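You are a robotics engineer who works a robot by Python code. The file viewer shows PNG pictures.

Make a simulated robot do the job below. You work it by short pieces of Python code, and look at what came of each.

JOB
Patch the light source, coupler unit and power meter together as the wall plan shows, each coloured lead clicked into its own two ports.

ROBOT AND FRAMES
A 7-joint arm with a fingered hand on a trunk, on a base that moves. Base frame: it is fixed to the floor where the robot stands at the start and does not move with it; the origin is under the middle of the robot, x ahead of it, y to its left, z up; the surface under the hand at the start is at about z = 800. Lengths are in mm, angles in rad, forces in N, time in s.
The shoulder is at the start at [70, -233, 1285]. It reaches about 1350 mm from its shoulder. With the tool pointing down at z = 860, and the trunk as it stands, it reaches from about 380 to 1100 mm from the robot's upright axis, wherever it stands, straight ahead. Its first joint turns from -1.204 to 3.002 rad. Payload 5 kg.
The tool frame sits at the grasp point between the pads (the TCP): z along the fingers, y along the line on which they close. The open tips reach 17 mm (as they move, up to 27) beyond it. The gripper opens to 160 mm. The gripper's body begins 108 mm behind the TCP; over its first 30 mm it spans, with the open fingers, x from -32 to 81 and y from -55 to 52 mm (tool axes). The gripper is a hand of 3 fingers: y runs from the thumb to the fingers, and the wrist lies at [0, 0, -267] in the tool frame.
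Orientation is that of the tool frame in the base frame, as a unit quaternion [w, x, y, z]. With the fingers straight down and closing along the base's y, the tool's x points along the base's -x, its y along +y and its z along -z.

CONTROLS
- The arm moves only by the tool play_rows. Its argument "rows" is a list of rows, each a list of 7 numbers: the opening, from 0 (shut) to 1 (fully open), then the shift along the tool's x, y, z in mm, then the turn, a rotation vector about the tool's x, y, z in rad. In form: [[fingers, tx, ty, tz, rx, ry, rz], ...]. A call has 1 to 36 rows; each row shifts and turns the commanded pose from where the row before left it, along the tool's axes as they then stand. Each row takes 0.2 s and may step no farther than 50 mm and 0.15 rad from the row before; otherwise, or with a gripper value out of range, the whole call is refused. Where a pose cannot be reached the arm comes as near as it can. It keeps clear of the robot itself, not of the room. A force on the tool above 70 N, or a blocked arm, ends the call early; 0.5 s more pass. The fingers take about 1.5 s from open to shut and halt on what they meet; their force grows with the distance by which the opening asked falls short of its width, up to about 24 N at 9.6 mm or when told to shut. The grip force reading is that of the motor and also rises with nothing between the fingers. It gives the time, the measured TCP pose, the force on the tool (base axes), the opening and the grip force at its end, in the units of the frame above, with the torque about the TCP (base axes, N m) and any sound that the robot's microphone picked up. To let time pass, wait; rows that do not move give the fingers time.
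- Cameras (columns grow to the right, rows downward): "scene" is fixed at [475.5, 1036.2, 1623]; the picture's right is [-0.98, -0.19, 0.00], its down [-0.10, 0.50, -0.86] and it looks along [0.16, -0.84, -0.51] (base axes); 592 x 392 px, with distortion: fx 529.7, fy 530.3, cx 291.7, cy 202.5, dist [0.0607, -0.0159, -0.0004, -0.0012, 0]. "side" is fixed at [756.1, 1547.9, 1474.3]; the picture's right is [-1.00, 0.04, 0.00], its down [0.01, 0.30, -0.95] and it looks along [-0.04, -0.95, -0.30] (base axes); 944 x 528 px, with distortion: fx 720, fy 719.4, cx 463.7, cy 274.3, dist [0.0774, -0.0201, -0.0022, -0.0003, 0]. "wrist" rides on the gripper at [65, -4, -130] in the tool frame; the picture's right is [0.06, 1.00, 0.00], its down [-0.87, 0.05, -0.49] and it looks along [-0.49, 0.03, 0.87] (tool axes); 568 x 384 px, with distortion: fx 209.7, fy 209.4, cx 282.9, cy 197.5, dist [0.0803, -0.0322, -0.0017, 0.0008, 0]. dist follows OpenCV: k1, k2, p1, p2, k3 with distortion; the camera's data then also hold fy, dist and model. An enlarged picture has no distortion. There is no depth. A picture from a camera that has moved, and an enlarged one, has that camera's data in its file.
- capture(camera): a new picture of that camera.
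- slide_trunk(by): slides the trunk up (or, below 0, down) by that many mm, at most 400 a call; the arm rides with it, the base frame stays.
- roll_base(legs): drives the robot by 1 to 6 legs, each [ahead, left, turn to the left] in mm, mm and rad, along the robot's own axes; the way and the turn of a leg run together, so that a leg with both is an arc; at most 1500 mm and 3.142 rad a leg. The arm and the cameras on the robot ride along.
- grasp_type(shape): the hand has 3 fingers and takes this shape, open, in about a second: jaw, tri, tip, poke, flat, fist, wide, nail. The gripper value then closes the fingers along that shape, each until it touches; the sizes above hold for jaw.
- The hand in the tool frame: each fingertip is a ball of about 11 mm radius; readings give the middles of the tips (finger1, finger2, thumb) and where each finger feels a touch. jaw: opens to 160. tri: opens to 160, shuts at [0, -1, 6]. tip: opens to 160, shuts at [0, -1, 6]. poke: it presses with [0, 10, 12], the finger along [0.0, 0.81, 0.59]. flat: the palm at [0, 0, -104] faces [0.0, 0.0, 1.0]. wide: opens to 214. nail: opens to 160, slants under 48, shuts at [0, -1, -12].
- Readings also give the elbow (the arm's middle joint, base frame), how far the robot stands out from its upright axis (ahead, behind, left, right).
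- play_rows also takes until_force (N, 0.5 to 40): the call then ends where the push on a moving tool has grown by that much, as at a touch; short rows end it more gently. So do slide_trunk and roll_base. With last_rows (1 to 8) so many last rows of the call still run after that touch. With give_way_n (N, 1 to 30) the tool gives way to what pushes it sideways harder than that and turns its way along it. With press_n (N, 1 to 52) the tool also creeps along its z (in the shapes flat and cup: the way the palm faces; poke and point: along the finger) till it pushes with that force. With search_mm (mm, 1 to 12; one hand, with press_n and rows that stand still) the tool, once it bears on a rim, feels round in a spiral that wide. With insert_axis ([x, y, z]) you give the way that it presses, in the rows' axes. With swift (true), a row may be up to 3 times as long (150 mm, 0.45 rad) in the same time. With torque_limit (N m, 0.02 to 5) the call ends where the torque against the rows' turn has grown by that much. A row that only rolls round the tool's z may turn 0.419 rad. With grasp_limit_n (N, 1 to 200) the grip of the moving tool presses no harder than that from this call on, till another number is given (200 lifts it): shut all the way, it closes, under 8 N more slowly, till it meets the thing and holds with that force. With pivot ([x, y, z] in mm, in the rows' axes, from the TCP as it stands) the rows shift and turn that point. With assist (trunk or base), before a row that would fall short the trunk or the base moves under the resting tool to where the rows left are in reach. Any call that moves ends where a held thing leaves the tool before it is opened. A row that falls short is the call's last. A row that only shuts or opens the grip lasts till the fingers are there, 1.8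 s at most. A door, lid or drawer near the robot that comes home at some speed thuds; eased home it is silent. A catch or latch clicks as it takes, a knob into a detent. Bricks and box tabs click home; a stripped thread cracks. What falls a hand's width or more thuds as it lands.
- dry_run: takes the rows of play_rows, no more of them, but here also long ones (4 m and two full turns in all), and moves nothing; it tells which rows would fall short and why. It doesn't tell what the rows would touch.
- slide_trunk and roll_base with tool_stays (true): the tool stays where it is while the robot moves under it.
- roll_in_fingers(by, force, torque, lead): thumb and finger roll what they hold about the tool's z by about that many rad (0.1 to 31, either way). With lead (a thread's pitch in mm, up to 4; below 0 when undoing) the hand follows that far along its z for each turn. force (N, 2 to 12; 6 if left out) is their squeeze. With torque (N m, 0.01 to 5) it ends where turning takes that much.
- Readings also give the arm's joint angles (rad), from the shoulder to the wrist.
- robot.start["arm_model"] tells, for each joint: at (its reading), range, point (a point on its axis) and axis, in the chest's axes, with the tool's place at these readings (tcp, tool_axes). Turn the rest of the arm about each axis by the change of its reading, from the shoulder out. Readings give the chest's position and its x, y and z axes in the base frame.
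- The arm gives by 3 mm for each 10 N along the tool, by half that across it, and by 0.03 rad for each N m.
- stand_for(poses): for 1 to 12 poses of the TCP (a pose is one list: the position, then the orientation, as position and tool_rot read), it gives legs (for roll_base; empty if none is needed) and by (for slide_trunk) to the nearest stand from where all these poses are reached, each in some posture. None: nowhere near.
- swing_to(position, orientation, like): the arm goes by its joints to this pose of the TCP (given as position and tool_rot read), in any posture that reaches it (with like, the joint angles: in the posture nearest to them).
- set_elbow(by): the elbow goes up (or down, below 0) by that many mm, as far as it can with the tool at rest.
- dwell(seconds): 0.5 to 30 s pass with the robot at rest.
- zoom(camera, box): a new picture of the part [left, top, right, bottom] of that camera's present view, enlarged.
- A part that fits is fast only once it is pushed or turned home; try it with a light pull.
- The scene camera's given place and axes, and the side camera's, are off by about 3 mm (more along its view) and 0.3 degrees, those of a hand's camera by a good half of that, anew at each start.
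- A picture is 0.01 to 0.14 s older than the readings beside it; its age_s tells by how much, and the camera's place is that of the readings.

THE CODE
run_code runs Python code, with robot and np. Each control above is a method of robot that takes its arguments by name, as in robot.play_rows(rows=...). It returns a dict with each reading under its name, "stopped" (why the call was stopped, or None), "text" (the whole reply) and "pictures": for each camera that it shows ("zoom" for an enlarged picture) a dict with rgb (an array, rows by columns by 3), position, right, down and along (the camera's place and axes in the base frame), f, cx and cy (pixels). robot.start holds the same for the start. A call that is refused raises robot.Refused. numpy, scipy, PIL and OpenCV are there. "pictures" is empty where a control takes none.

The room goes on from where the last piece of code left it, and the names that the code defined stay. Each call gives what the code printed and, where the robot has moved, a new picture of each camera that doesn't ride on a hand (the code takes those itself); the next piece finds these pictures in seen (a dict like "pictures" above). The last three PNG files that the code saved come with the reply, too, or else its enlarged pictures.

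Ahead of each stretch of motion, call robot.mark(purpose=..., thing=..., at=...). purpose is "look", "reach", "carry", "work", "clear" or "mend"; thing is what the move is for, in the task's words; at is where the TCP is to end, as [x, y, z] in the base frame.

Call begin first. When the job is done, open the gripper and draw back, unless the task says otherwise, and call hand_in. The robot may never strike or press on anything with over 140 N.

Request:
begin()

```text
The code runs in /workdir/runs/start0.
time_s: 0.0
position: [686.4, -107.5, 1168.9]
tool_rot: [-0.001, 0.0, 1.0, 0.001]
wrist_force: [-0.1, 0.2, 1.0]
torque: [-0.01, 0.01, -0.01]
opening: 159.8
grip_force: 0.1
shape: jaw
fingertips: [[15.1, 89.3, 6.9], [-15.0, 89.9, 7.2], [-0.2, -91.6, 5.9]]
joint angles: [2.145, 0.546, -1.813, 1.936, -1.461, 0.473, 1.356]
elbow: [493.9, -493.8, 1549.1]
trunk travel left (down, up): [-675.0, 265.0]
robot x, y, heading: [5.0, -3.0, -0.002]
stands out: [744.0, 280.0, 280.0, 585.0]
chest position: [5.6, -4.6, 1285.5]
chest axes: [[1.0, 0.0, -0.0044], [0.0, 1.0, 0.0033], [0.0044, -0.0033, 1.0]]
at 0 s; pictures: scene, side
```

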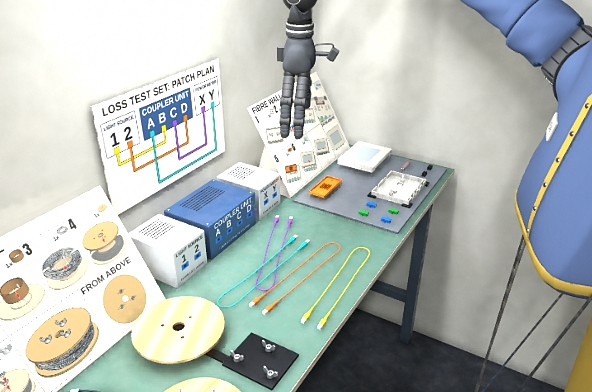

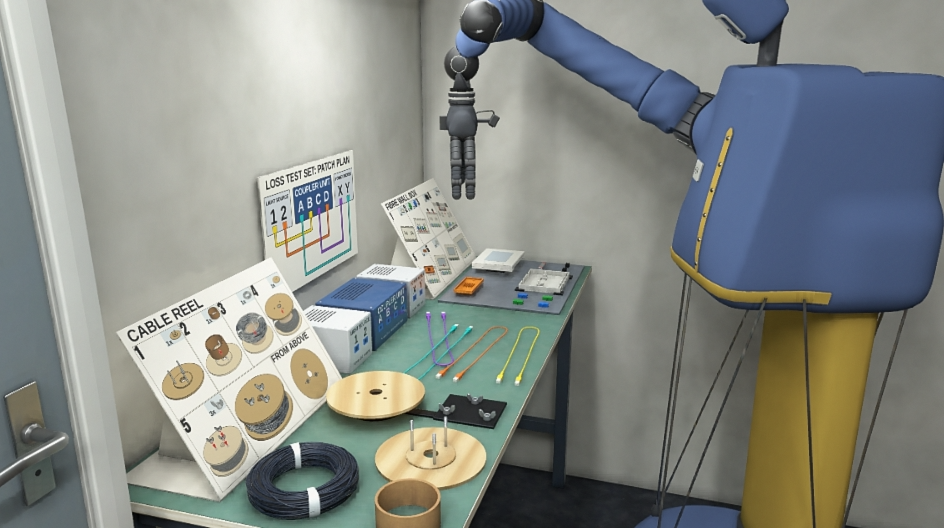

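```python
import numpy as np, cv2
from PIL import Image
print(robot.start.keys())
print(robot.start['arm_model'])
def save(p,name,scale=1):
    im=Image.fromarray(p['rgb'])
    if scale!=1: im=im.resize((int(im.width*scale),int(im.height*scale)),Image.LANCZOS)
    im.save(name)
z1=robot.zoom(camera='scene',box=[85,50,235,215]); save(z1['pictures']['zoom'],'a.png')
z2=robot.zoom(camera='scene',box=[125,155,295,295]); save(z2['pictures']['zoom'],'b.png')
w=robot.capture(camera='wrist'); print(w['pictures'].keys()); save(w['pictures']['wrist'],'c.png',2)
print({k:v for k,v in w['pictures']['wrist'].items() if k!='rgb'})
print({k:v for k,v in z2['pictures']['zoom'].items() if k!='rgb'}, z2['pictures']['zoom']['rgb'].shape)
```

```text
dict_keys(['stopped', 'text', 'time_s', 'position', 'tool_rot', 'wrist_force', 'torque', 'opening', 'grip_force', 'shape', 'fingertips', 'joint angles', 'elbow', 'trunk travel left (down, up)', 'robot x, y, heading', 'stands out', 'chest position', 'chest axes', 'pictures', 'arm_model'])
{'at': [2.14536, 0.54629, -1.8141, 1.93557, -1.46119, 0.47351, 1.35525], 'range': [[-1.15192, 2.96706], [-0.40143, 2.56563], [-2.56563, 2.56563], [0.03491, 2.51327], [-1.46608, 1.46608], [-2.00713, 2.00713], [-3.00197, 3.00197]], 'point': [[64.3, -141.0, 1.3], [64.3, -229.0, 1.6], [184.8, -316.2, 80.6], [486.9, -488.6, 267.8], [630.8, -88.6, 242.6], [673.4, -98.2, 159.2], [673.8, -98.5, 104.2]], 'axis': [[0.0, -1.0, 0.0033], [0.5472, -0.0028, -0.837], [0.7152, -0.5179, 0.4693], [-0.4263, 0.2087, 0.8802], [0.8657, -0.1879, 0.4639], [0.214, 0.9768, -0.0037], [0.0079, -0.0055, -1.0]], 'slides': [False, False, False, False, False, False, False], 'tcp': [675.5, -99.7, -107.5], 'tool_axes': [[-1.0, 0.0002, -0.0079], [0.0002, 1.0, -0.0055], [0.0079, -0.0055, -1.0]]}
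dict_keys(['wrist'])
{'position': array([ 620. , -112. , 1300.5]), 'right': array([-0.0615,  0.9981,  0.0019]), 'down': array([0.8703, 0.0528, 0.4898]), 'along': array([ 0.4887,  0.0319, -0.8718]), 'f': 209.7, 'cx': 282.9, 'cy': 197.5, 'fy': 209.4, 'dist': array([ 0.0803, -0.0322, -0.0017,  0.0008,  0.    ]), 'model': 'radial', 'age_s': 0.036}
{'position': array([ 475.5, 1036.2, 1623. ]), 'right': array([-0.9817, -0.1903,  0.    ]), 'down': array([-0.0974,  0.5027, -0.859 ]), 'along': array([ 0.1635, -0.8433, -0.512 ]), 'f': 1488.4, 'cx': 523.9, 'cy': 133.1, 'age_s': 0.021} (393, 592, 3)
at 0 s; pictures: a.png, b.png, c.png
```

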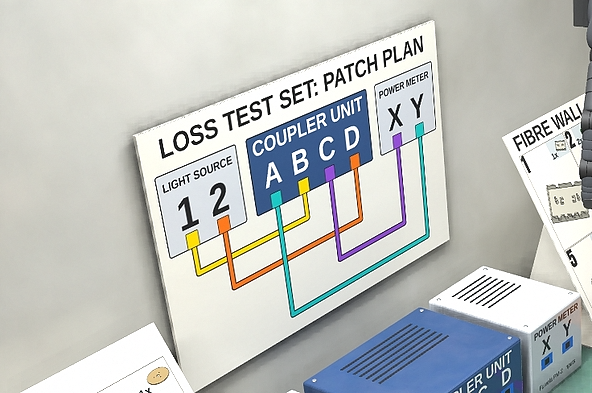

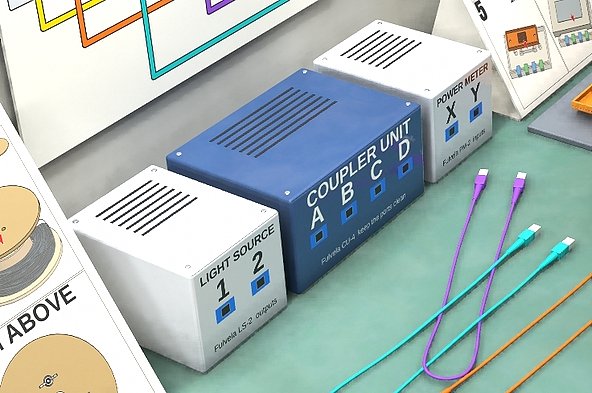

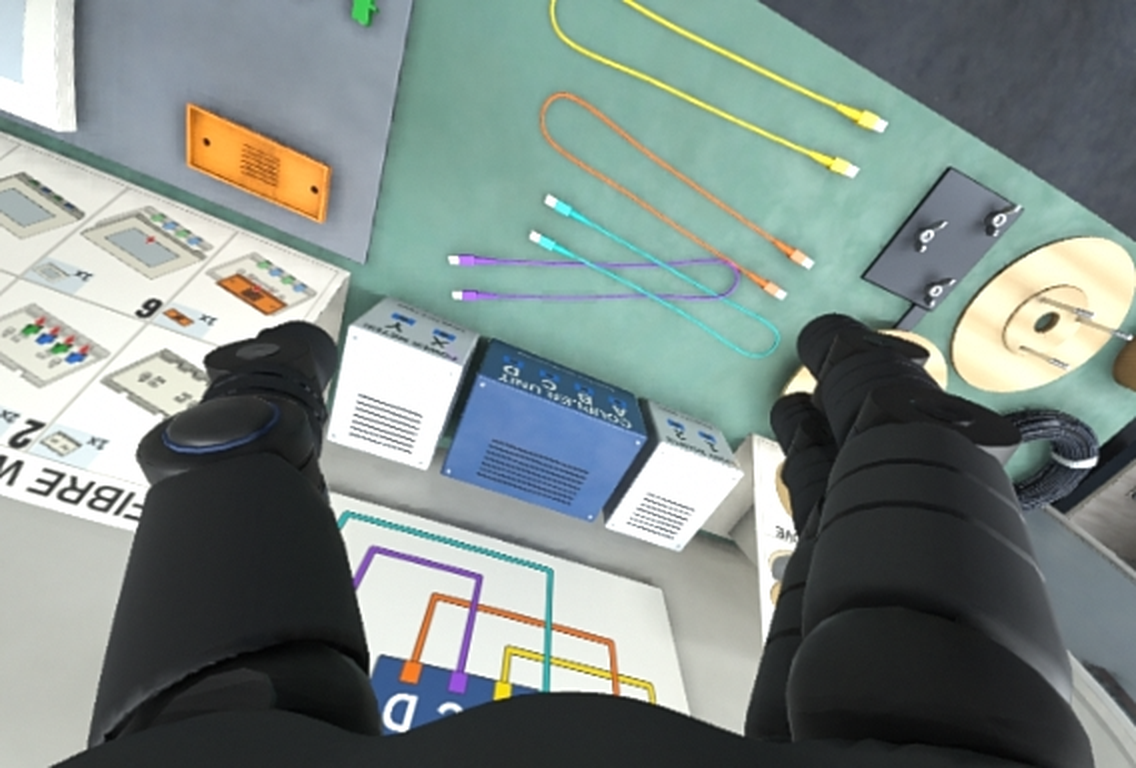

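```python
def zoom(cam,box,name=None,scale=2):
    p=robot.zoom(camera=cam,box=box)['pictures']['zoom']
    if name: save(p,name,scale)
    return p
ZA=zoom('scene',[160,225,230,290],'a.png')
ZB=zoom('scene',[205,180,295,255],'b.png')
ZC=zoom('scene',[240,270,345,340],'c.png')
```

```text
at 0 s; pictures: a.png, b.png, c.png
```

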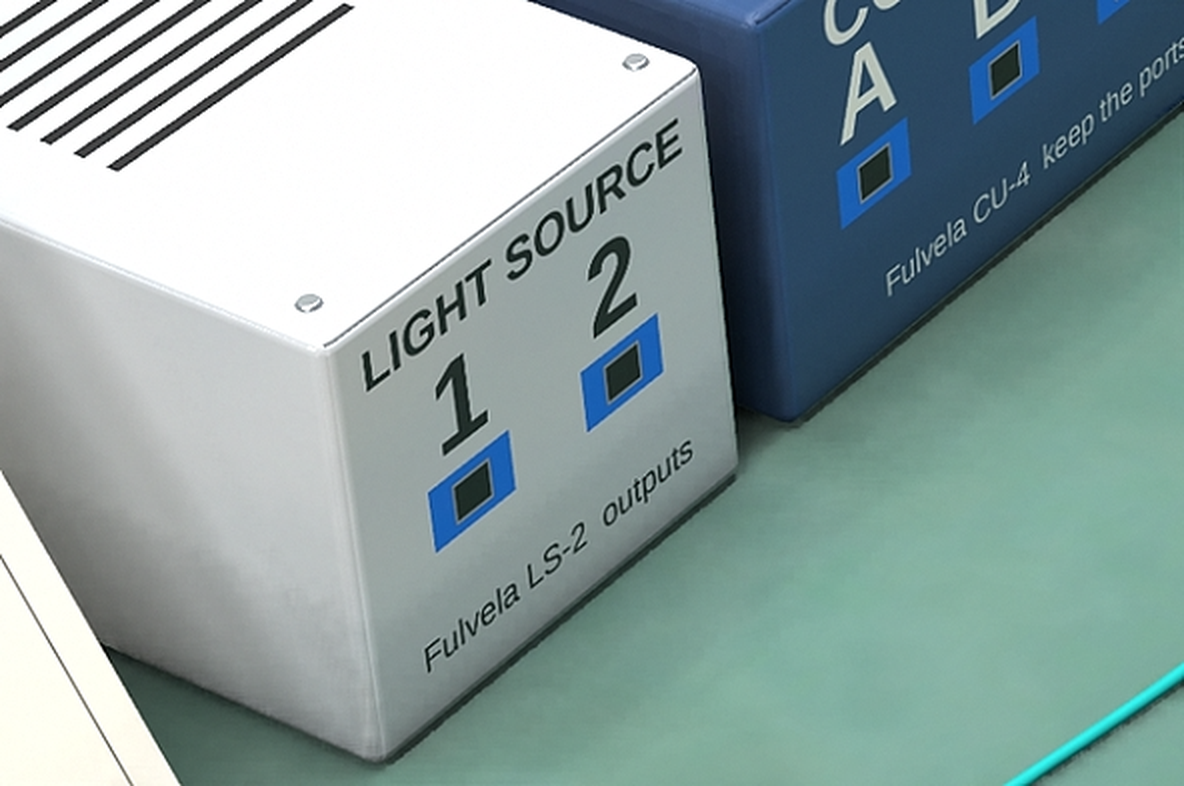

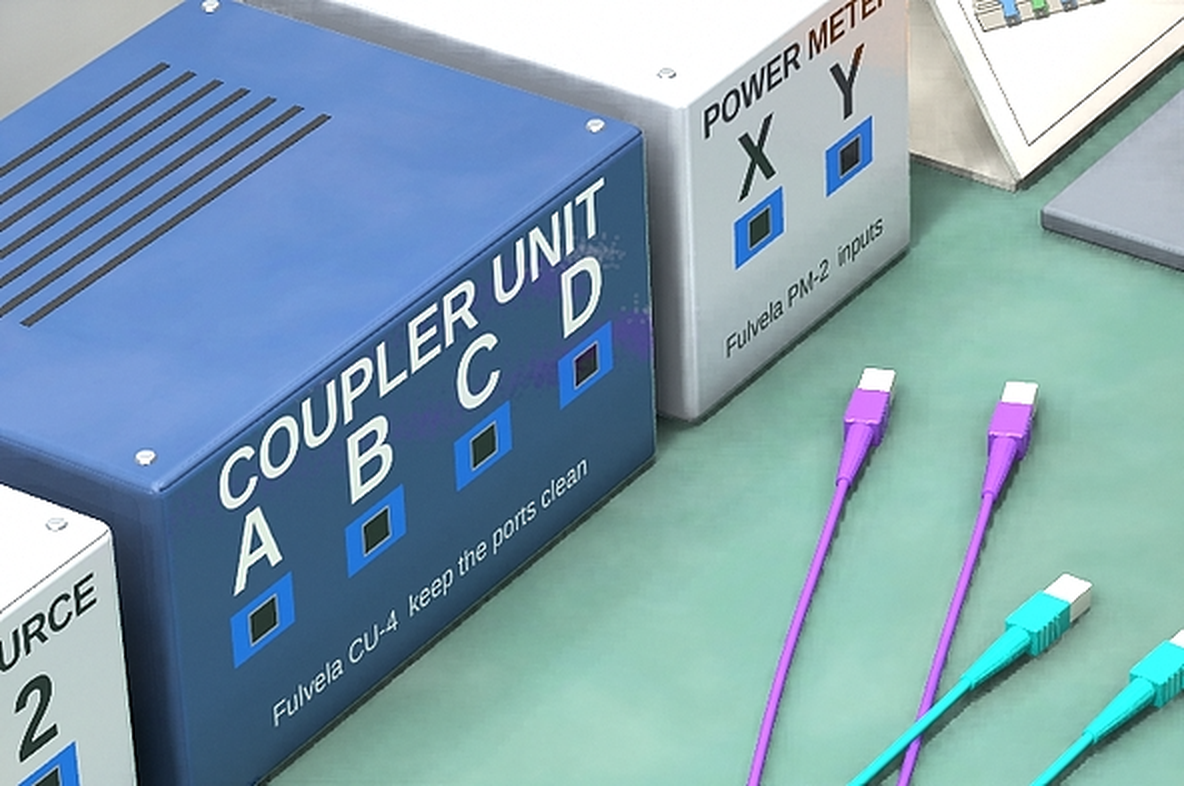

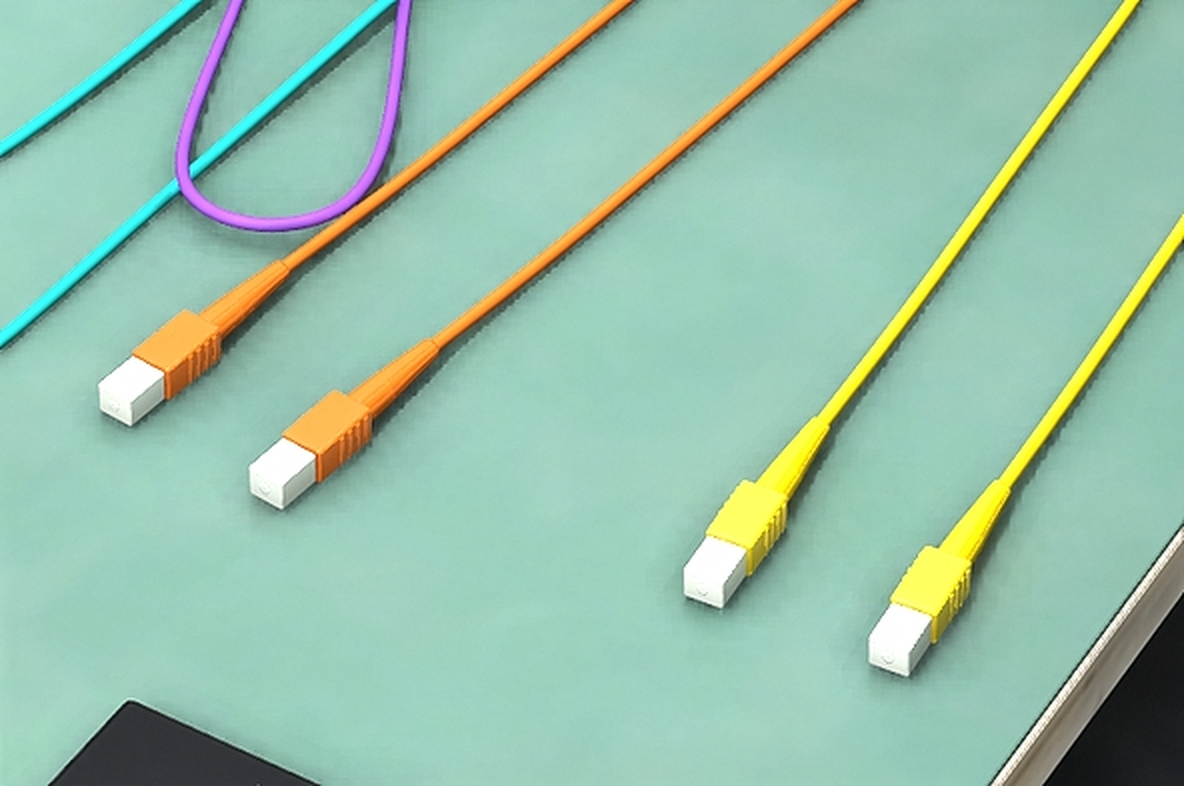

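```python
ZD=zoom('side',[335,270,445,375],'a.png',1.5)
ZE=zoom('side',[405,300,555,395],'b.png',1.5)
ZF=zoom('wrist',[210,30,460,200],'c.png')
```

```text
at 0 s; pictures: a.png, b.png, c.png
```

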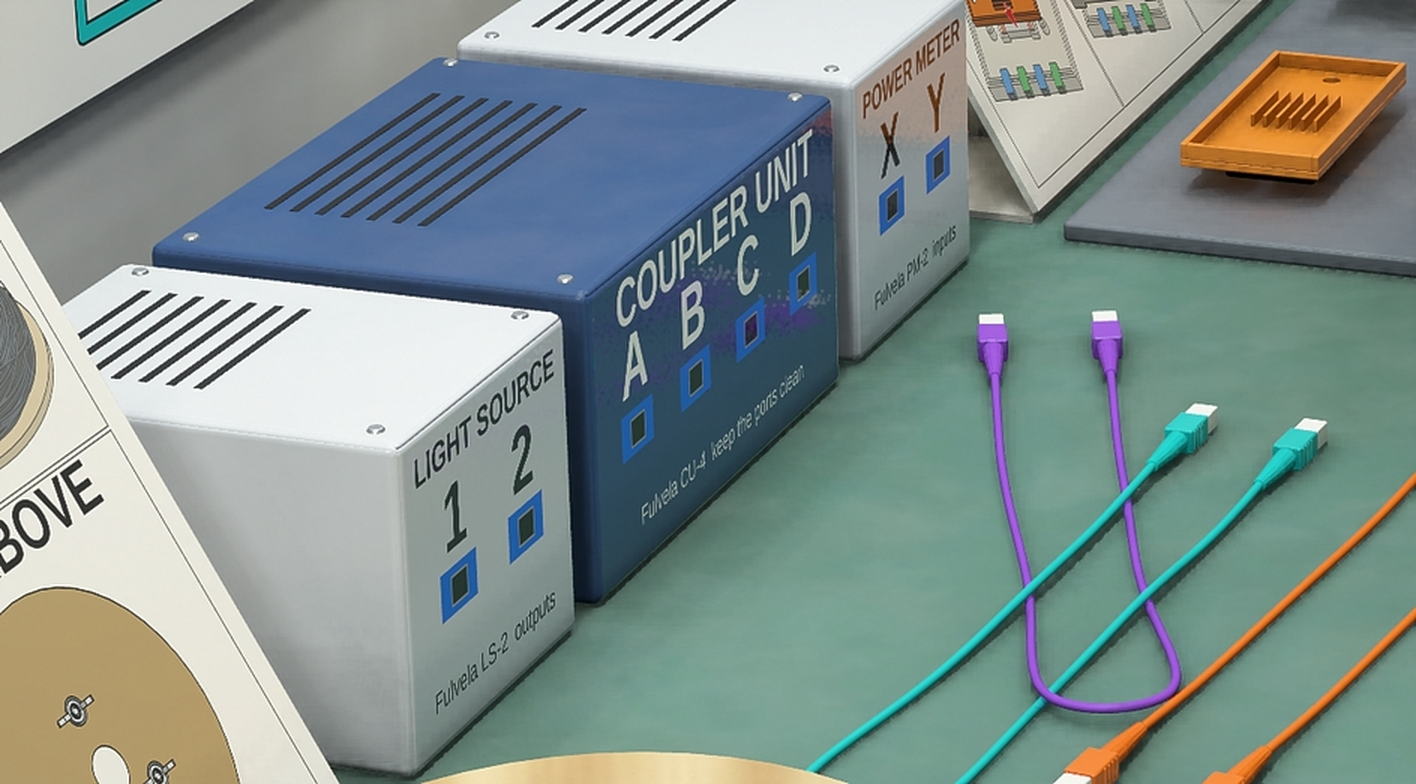

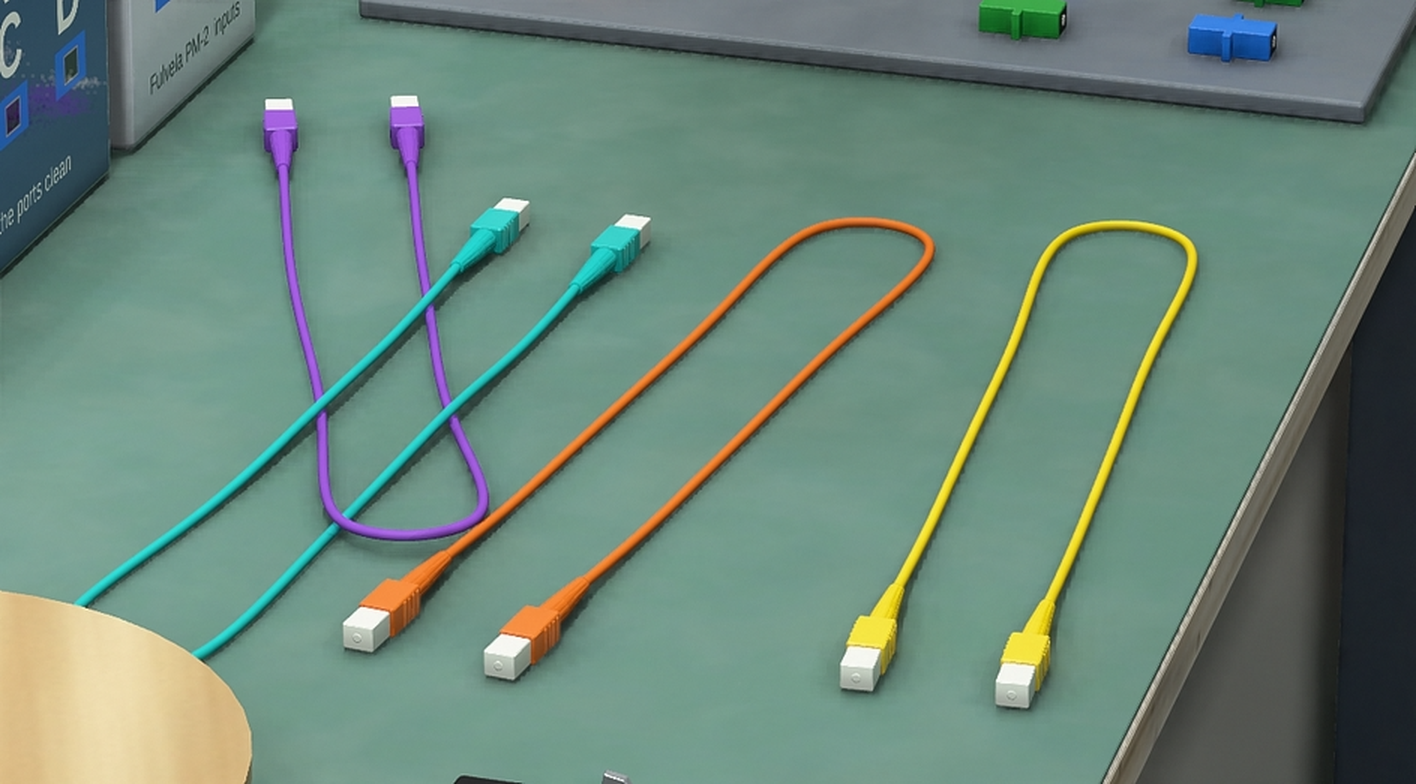

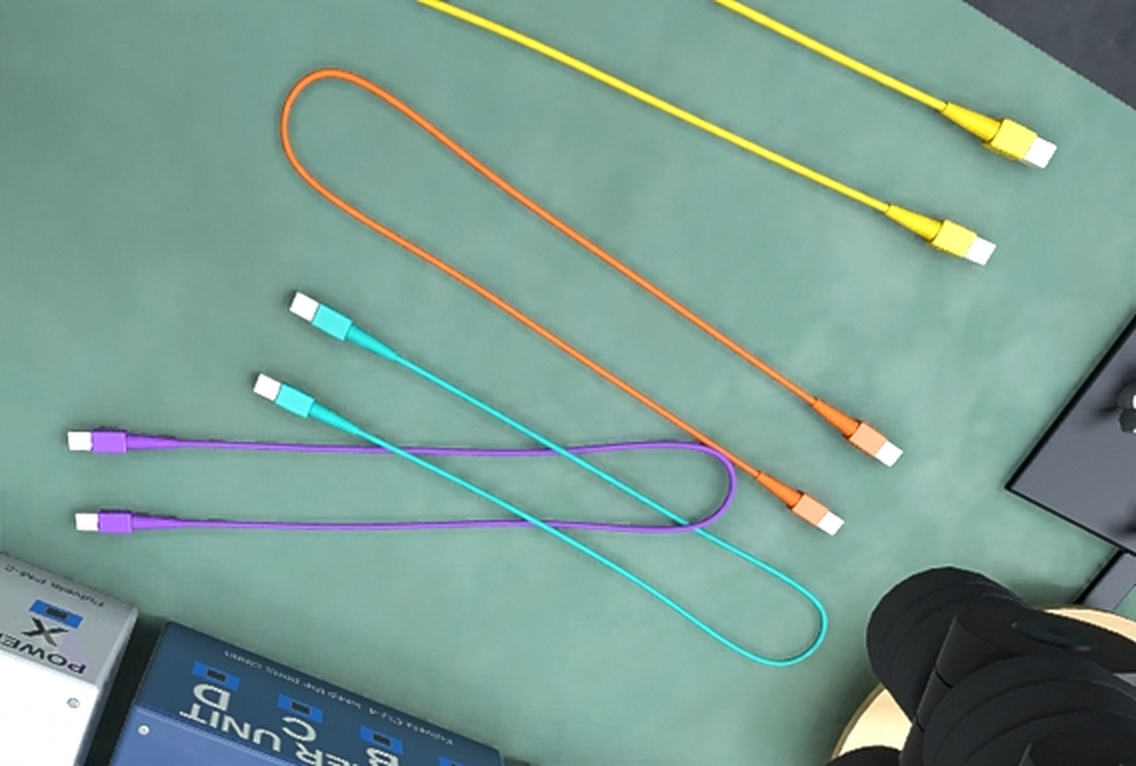

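```python
from scipy.spatial.transform import Rotation as Rot
from scipy.optimize import least_squares
np.set_printoptions(precision=2,suppress=True,linewidth=160)
def camR(p): 
    M=np.array([p['right'],p['down'],p['along']],float); U,_,V=np.linalg.svd(M); return U@V
def KD(p):
    K=np.array([[p['f'],0,p['cx']],[0,p.get('fy',p['f']),p['cy']],[0,0,1.]]); d=np.array(p.get('dist',np.zeros(5)),float); return K,d
def proj(p,X):
    X=np.atleast_2d(np.array(X,float)); K,d=KD(p); Xc=(X-p['position'])@camR(p).T
    return cv2.projectPoints(Xc,np.zeros(3),np.zeros(3),K,d)[0].reshape(-1,2)
def ray(p,uv):
    K,d=KD(p); n=cv2.undistortPoints(np.array(uv,float).reshape(-1,1,2),K,d).reshape(2)
    v=camR(p).T@np.array([n[0],n[1],1.]); return np.array(p['position'],float),v/np.linalg.norm(v)
def onz(p,uv,z):
    o,v=ray(p,uv); return o+v*(z-o[2])/v[2]
def onplane(p,uv,P0,n):
    o,v=ray(p,uv); return o+v*((P0-o)@n)/(v@n)
def tri(obs):
    A=np.zeros((3,3));b=np.zeros(3);rs=[]
    for p,uv in obs:
        o,v=ray(p,uv);M=np.eye(3)-np.outer(v,v);A+=M;b+=M@o;rs.append((o,M))
    X=np.linalg.solve(A,b); return X,np.array([np.linalg.norm(M@(X-o)) for o,M in rs])
def s2(u,v,s=2): return ((u+.5)/s-.5,(v+.5)/s-.5)
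ZG=zoom('wrist',[180,140,380,240],'a.png')
sc={'1':(ZA,s2(473,491)),'2':(ZA,s2(623,373)),'A':(ZB,s2(263,620)),'B':(ZB,s2(376,531)),'C':(ZB,s2(484,446)),'D':(ZB,s2(586,366)),'X':(ZB,s2(760,228)),'Y':(ZB,s2(850,156))}
sd={'1':(459,585),'2':(526,527),'A':(638,428),'B':(696,378),'C':(751,329),'D':(803,283),'X':(891,205),'Y':(937,164)}
for k in sc:
    print(k,*tri([sc[k],(ZD,s2(*sd[k],1.5))]))
```

```text
1 [926.39  76.72 835.49] [3.31 3.31]
2 [910.48  32.93 835.2 ] [3.33 3.33]
A [881.79 -45.86 835.27] [3.48 3.48]
B [865.98 -90.29 834.67] [3.48 3.48]
C [ 850.05 -134.39  834.56] [3.67 3.67]
D [ 834.27 -178.05  834.36] [3.85 3.85]
X [ 805.96 -259.44  833.21] [4.07 4.07]
Y [ 790.19 -303.93  833.01] [4.14 4.14]
at 0 s; pictures: a.png
```

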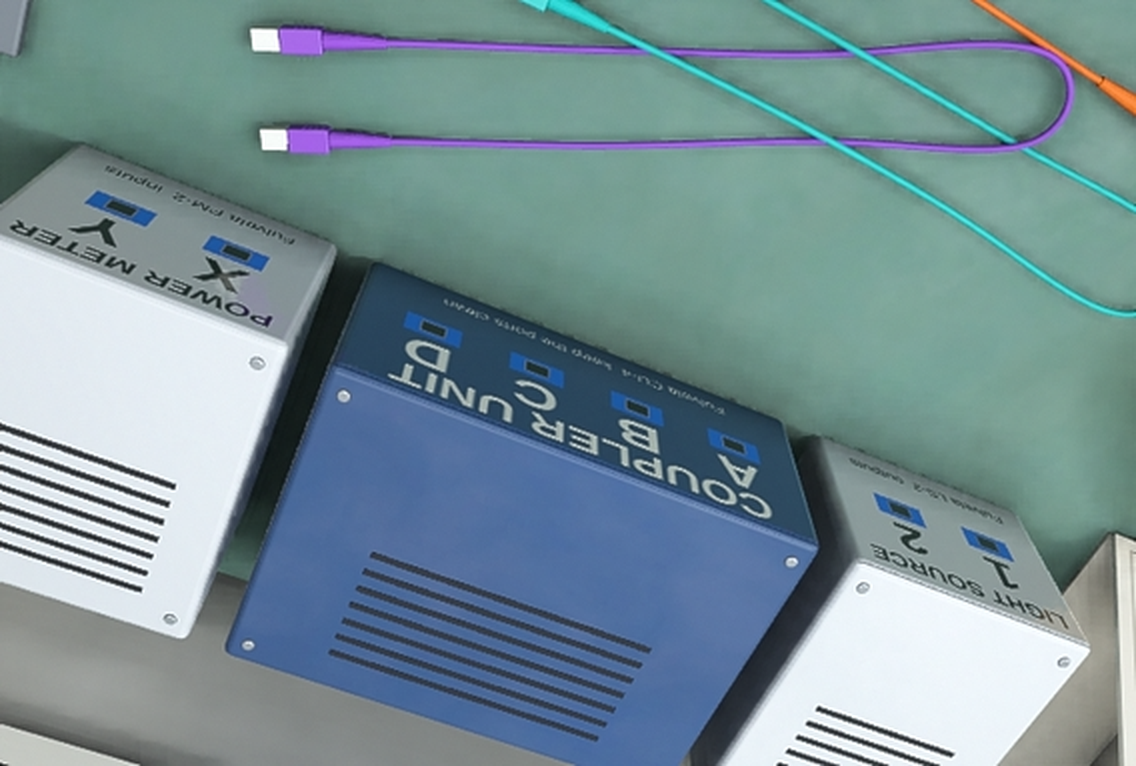

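```python
wr={'Y':(121,208),'X':(236,252),'D':(433,329),'C':(537,369),'B':(637,408),'A':(734,445),'2':(900,509),'1':(987,543)}
for k in sc:
    print(k,*tri([sc[k],(ZD,s2(*sd[k],1.5)),(ZG,s2(*wr[k]))]), '| sc+w',*tri([sc[k],(ZG,s2(*wr[k]))]),'| sd+w',*tri([(ZD,s2(*sd[k],1.5)),(ZG,s2(*wr[k]))]))
Z1=zoom('side',[495,365,535,392],'a.png',1.3)
Z2=zoom('side',[430,362,470,389],'b.png',1.3)
Z3=zoom('wrist',[395,45,455,100],'c.png',2)
print(Z1['f'],Z3['f'])
```

```text
1 [923.55  90.54 844.32] [5.43 3.54 2.32] | sc+w [920.66  90.54 846.2 ] [3.49 3.49] | sd+w [926.59  92.08 844.34] [0.41 0.41]
2 [907.76  47.51 844.14] [5.46 3.56 2.29] | sc+w [904.87  47.68 846.1 ] [3.5 3.5] | sd+w [910.81  48.89 844.11] [0.45 0.45]
A [879.49 -30.78 843.88] [5.45 3.57 2.15] | sc+w [876.68 -30.26 845.72] [3.51 3.51] | sd+w [882.46 -29.77 843.91] [0.62 0.62]
B [863.88 -74.43 843.41] [5.53 3.5  2.27] | sc+w [861.11 -73.71 845.36] [3.62 3.62] | sd+w [866.87 -73.55 843.43] [0.54 0.54]
C [ 848.09 -118.01  843.22] [5.61 3.68 2.12] | sc+w [ 845.28 -117.05  845.08] [3.61 3.61] | sd+w [ 851.06 -117.26  843.32] [0.76 0.76]
D [ 832.58 -161.78  842.65] [5.64 3.77 2.03] | sc+w [ 829.83 -160.65  844.29] [3.64 3.64] | sd+w [ 835.48 -161.15  842.93] [0.91 0.91]
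X [ 804.24 -240.95  841.91] [5.7  4.23 1.69] | sc+w [ 801.27 -239.27  843.73] [3.46 3.46] | sd+w [ 807.12 -240.34  842.23] [1.41 1.41]
Y [ 788.63 -284.85  841.67] [5.72 4.31 1.65] | sc+w [ 785.7  -282.93  843.45] [3.47 3.47] | sd+w [ 791.47 -284.2   842.11] [1.5 1.5]
11053.9 1519.5
at 0 s; pictures: a.png, b.png, c.png
```

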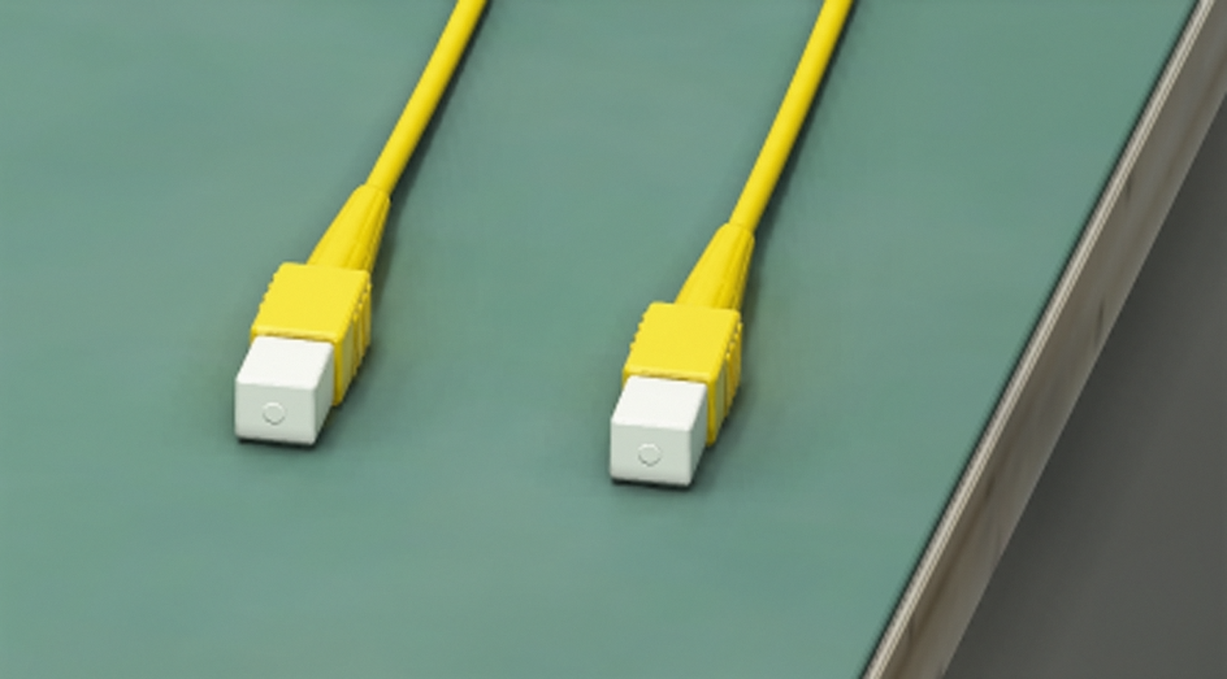

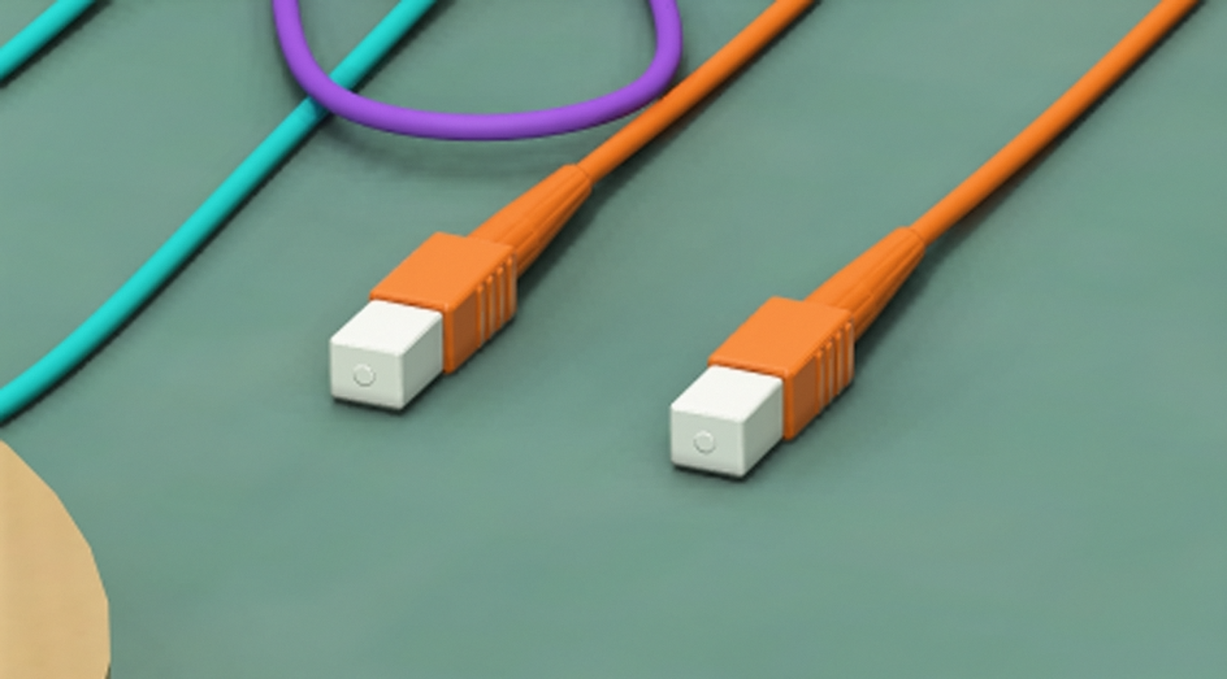

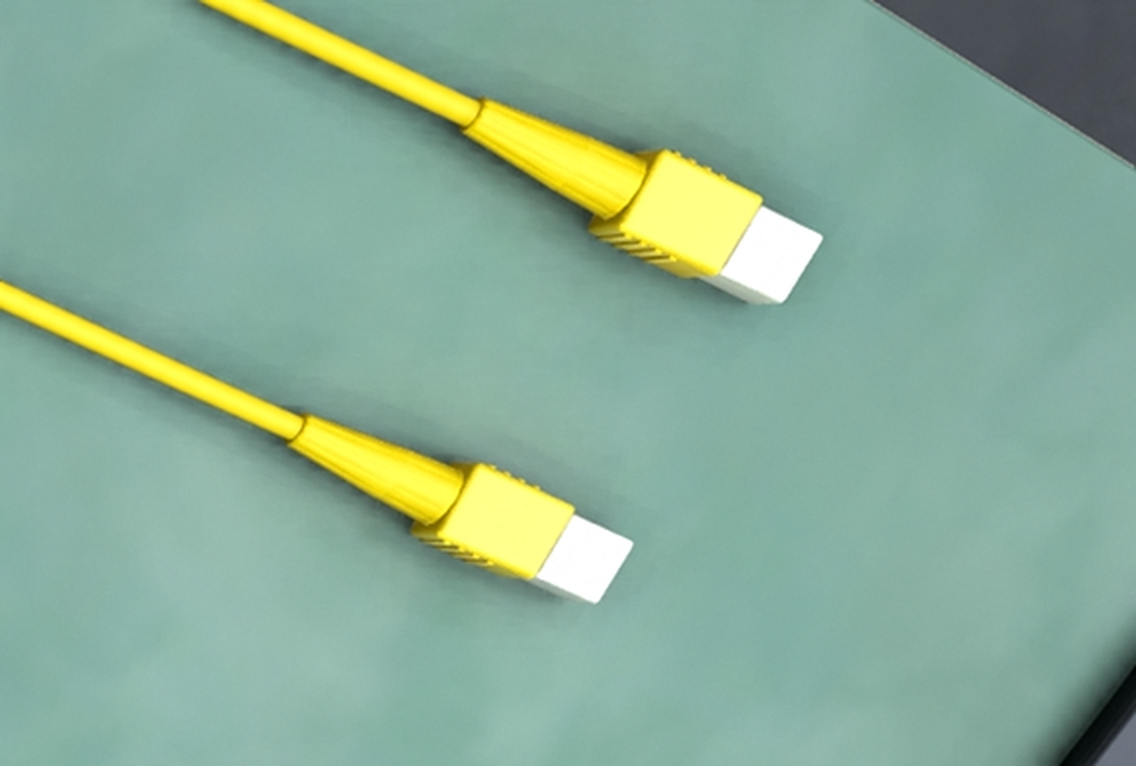

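```python
pts={'Y1nL':((237,377),(597,603)),'Y1nR':((317,381),(633,541)),'Y1fL':((252,331),(535,577)),'Y1fR':((341,335),(575,509)),'Y1rL':((281,264),(440,535)),'Y1rR':((369,269),(479,463)),
'Y2nL':((612,419),(783,303)),'Y2nR':((692,423),(823,235)),'Y2fL':((623,371),(719,276)),'Y2fR':((713,376),(763,198)),'Y2rL':((651,303),(621,230)),'Y2rR':((740,308),(666,149)),
'Y1boot':((376,190),(297,428)),'Y2boot':((741,230),(474,115))}
T={}
for k,(a,b) in pts.items():
    T[k],r=tri([(Z1,s2(*a,1.3)),(Z3,s2(*b))]); print(k,T[k],r)
for y in ['Y1','Y2']:
    d=lambda a,b: np.linalg.norm(T[y+a]-T[y+b])
    print('nose w',d('nL','nR'),'body w',d('fL','fR'),d('rL','rR'),'body len',d('fL','rL'),d('fR','rR'),'nose len',d('nL','fL'),d('nR','fR'))
Z4=zoom('wrist',[360,110,420,160],'a.png',2)
Z5=zoom('wrist',[215,90,305,158],'b.png',2)
Z6=zoom('side',[420,305,480,338],'c.png',1.3)
```

```text
Y1nL [628.27 181.73 805.2 ] [1.35 1.35]
Y1nR [620.05 183.65 805.53] [1.33 1.33]
Y1fL [625.65 171.27 805.4 ] [1.49 1.49]
Y1fR [616.57 173.51 805.86] [1.35 1.35]
Y1rL [621.17 155.43 805.52] [1.49 1.49]
Y1rR [611.91 157.57 805.8 ] [1.54 1.54]
Y2nL [589.91 193.22 805.3 ] [1.48 1.48]
Y2nR [581.72 195.18 805.66] [1.52 1.52]
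Y2fL [587.46 182.72 805.66] [1.61 1.61]
Y2fR [578.16 184.87 805.97] [1.67 1.67]
Y2rL [582.84 166.89 805.79] [1.48 1.48]
Y2rR [573.45 169.15 806.15] [1.67 1.67]
Y1boot [608.89 131.61 802.71] [1.29 1.29]
Y2boot [570.54 143.23 802.79] [1.3 1.3]
nose w 8.452932437402668 body w 9.356609358524631 9.512160136389056 body len 16.456537656946708 16.605367963217432 nose len 10.787456962708553 10.730681992704778
nose w 8.42807470327042 body w 9.541573755522736 9.66717196155267 body len 16.49196829358607 16.410369096640277 nose len 10.791472846871994 10.913047031749944
at 0 s; pictures: a.png, b.png, c.png
```

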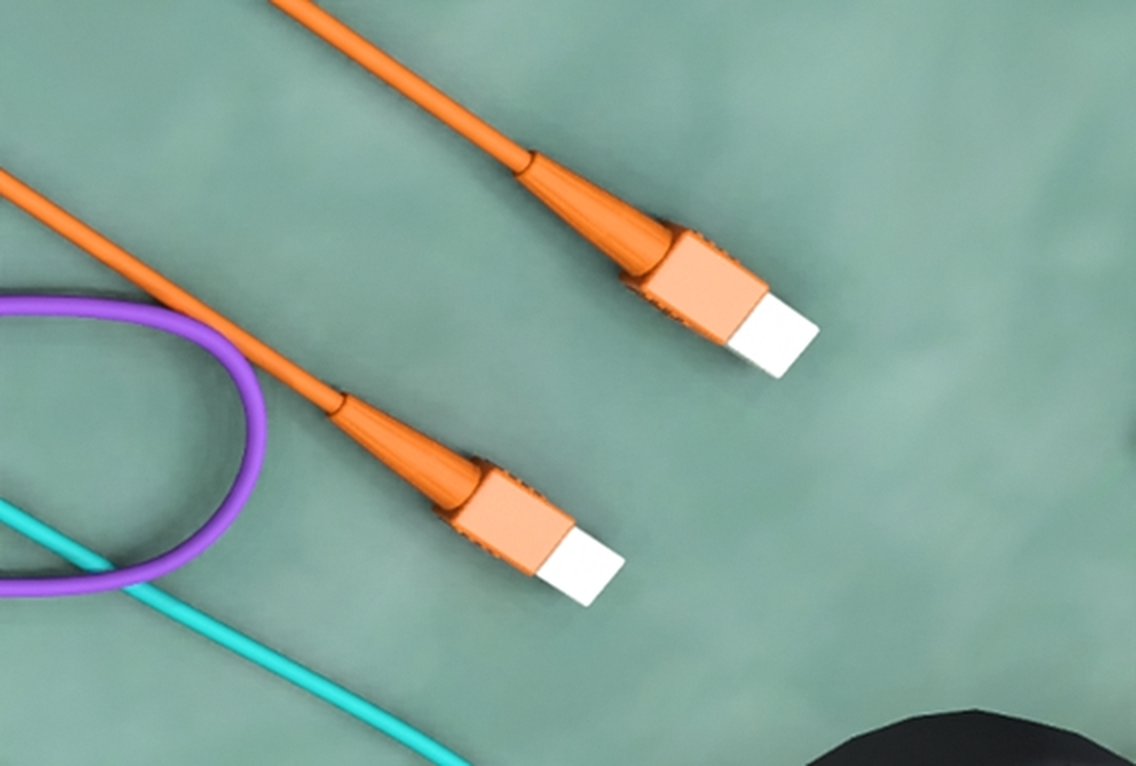

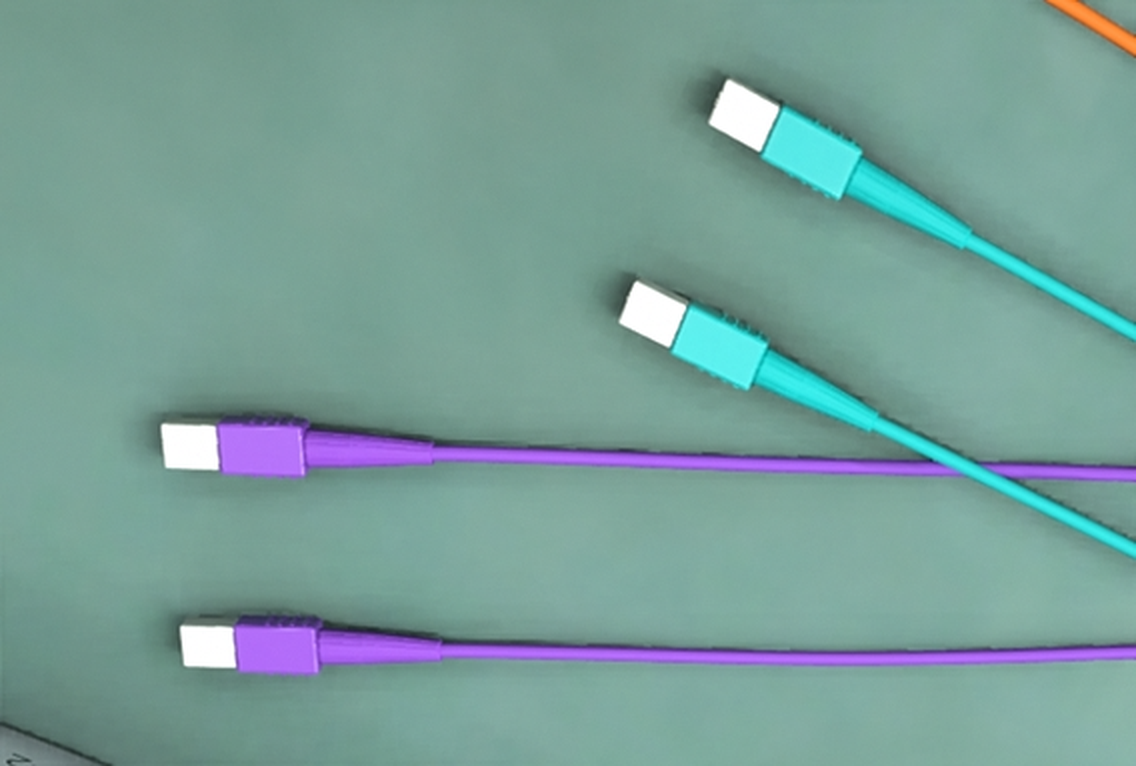

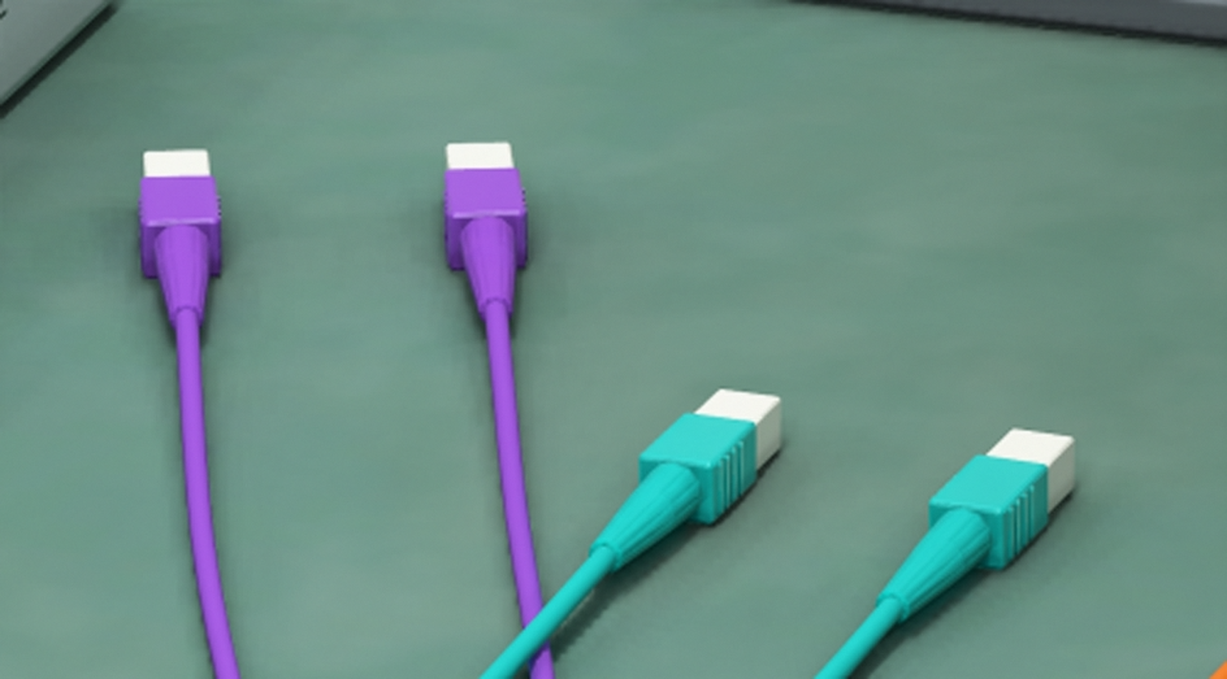

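```python
robot.mark(purpose='reach',thing='teal lead plug',at=[700,-110,810])
r=robot.grasp_type(shape='nail'); print(r['text'])
H1=zoom('side',[420,80,520,210],'a.png',1.3)
H2=zoom('scene',[255,30,345,150],'b.png',2)
w=robot.capture(camera='wrist'); save(w['pictures']['wrist'],'c.png',2)
```

```text
time_s: 0.9
position: [686.5, -107.9, 1168.6]
tool_rot: [-0.001, 0.0, 1.0, 0.001]
wrist_force: [-0.2, -0.1, 0.1]
torque: [0.0, 0.01, 0.0]
opening: 159.8
grip_force: 0.2
shape: nail
fingertips: [[15.1, 89.3, 6.9], [-15.0, 89.9, 7.2], [-0.2, -91.6, 5.9]]
joint angles: [2.145, 0.548, -1.813, 1.936, -1.461, 0.475, 1.354]
elbow: [495.5, -492.0, 1547.7]
trunk travel left (down, up): [-675.0, 265.0]
robot x, y, heading: [5.0, -3.0, -0.002]
stands out: [744.0, 280.0, 280.0, 585.0]
chest position: [5.6, -4.6, 1285.5]
chest axes: [[1.0, 0.0, -0.0044], [0.0, 1.0, 0.0033], [0.0044, -0.0033, 1.0]]
at 1 s; pictures: scene, side, a.png, b.png, c.png
```

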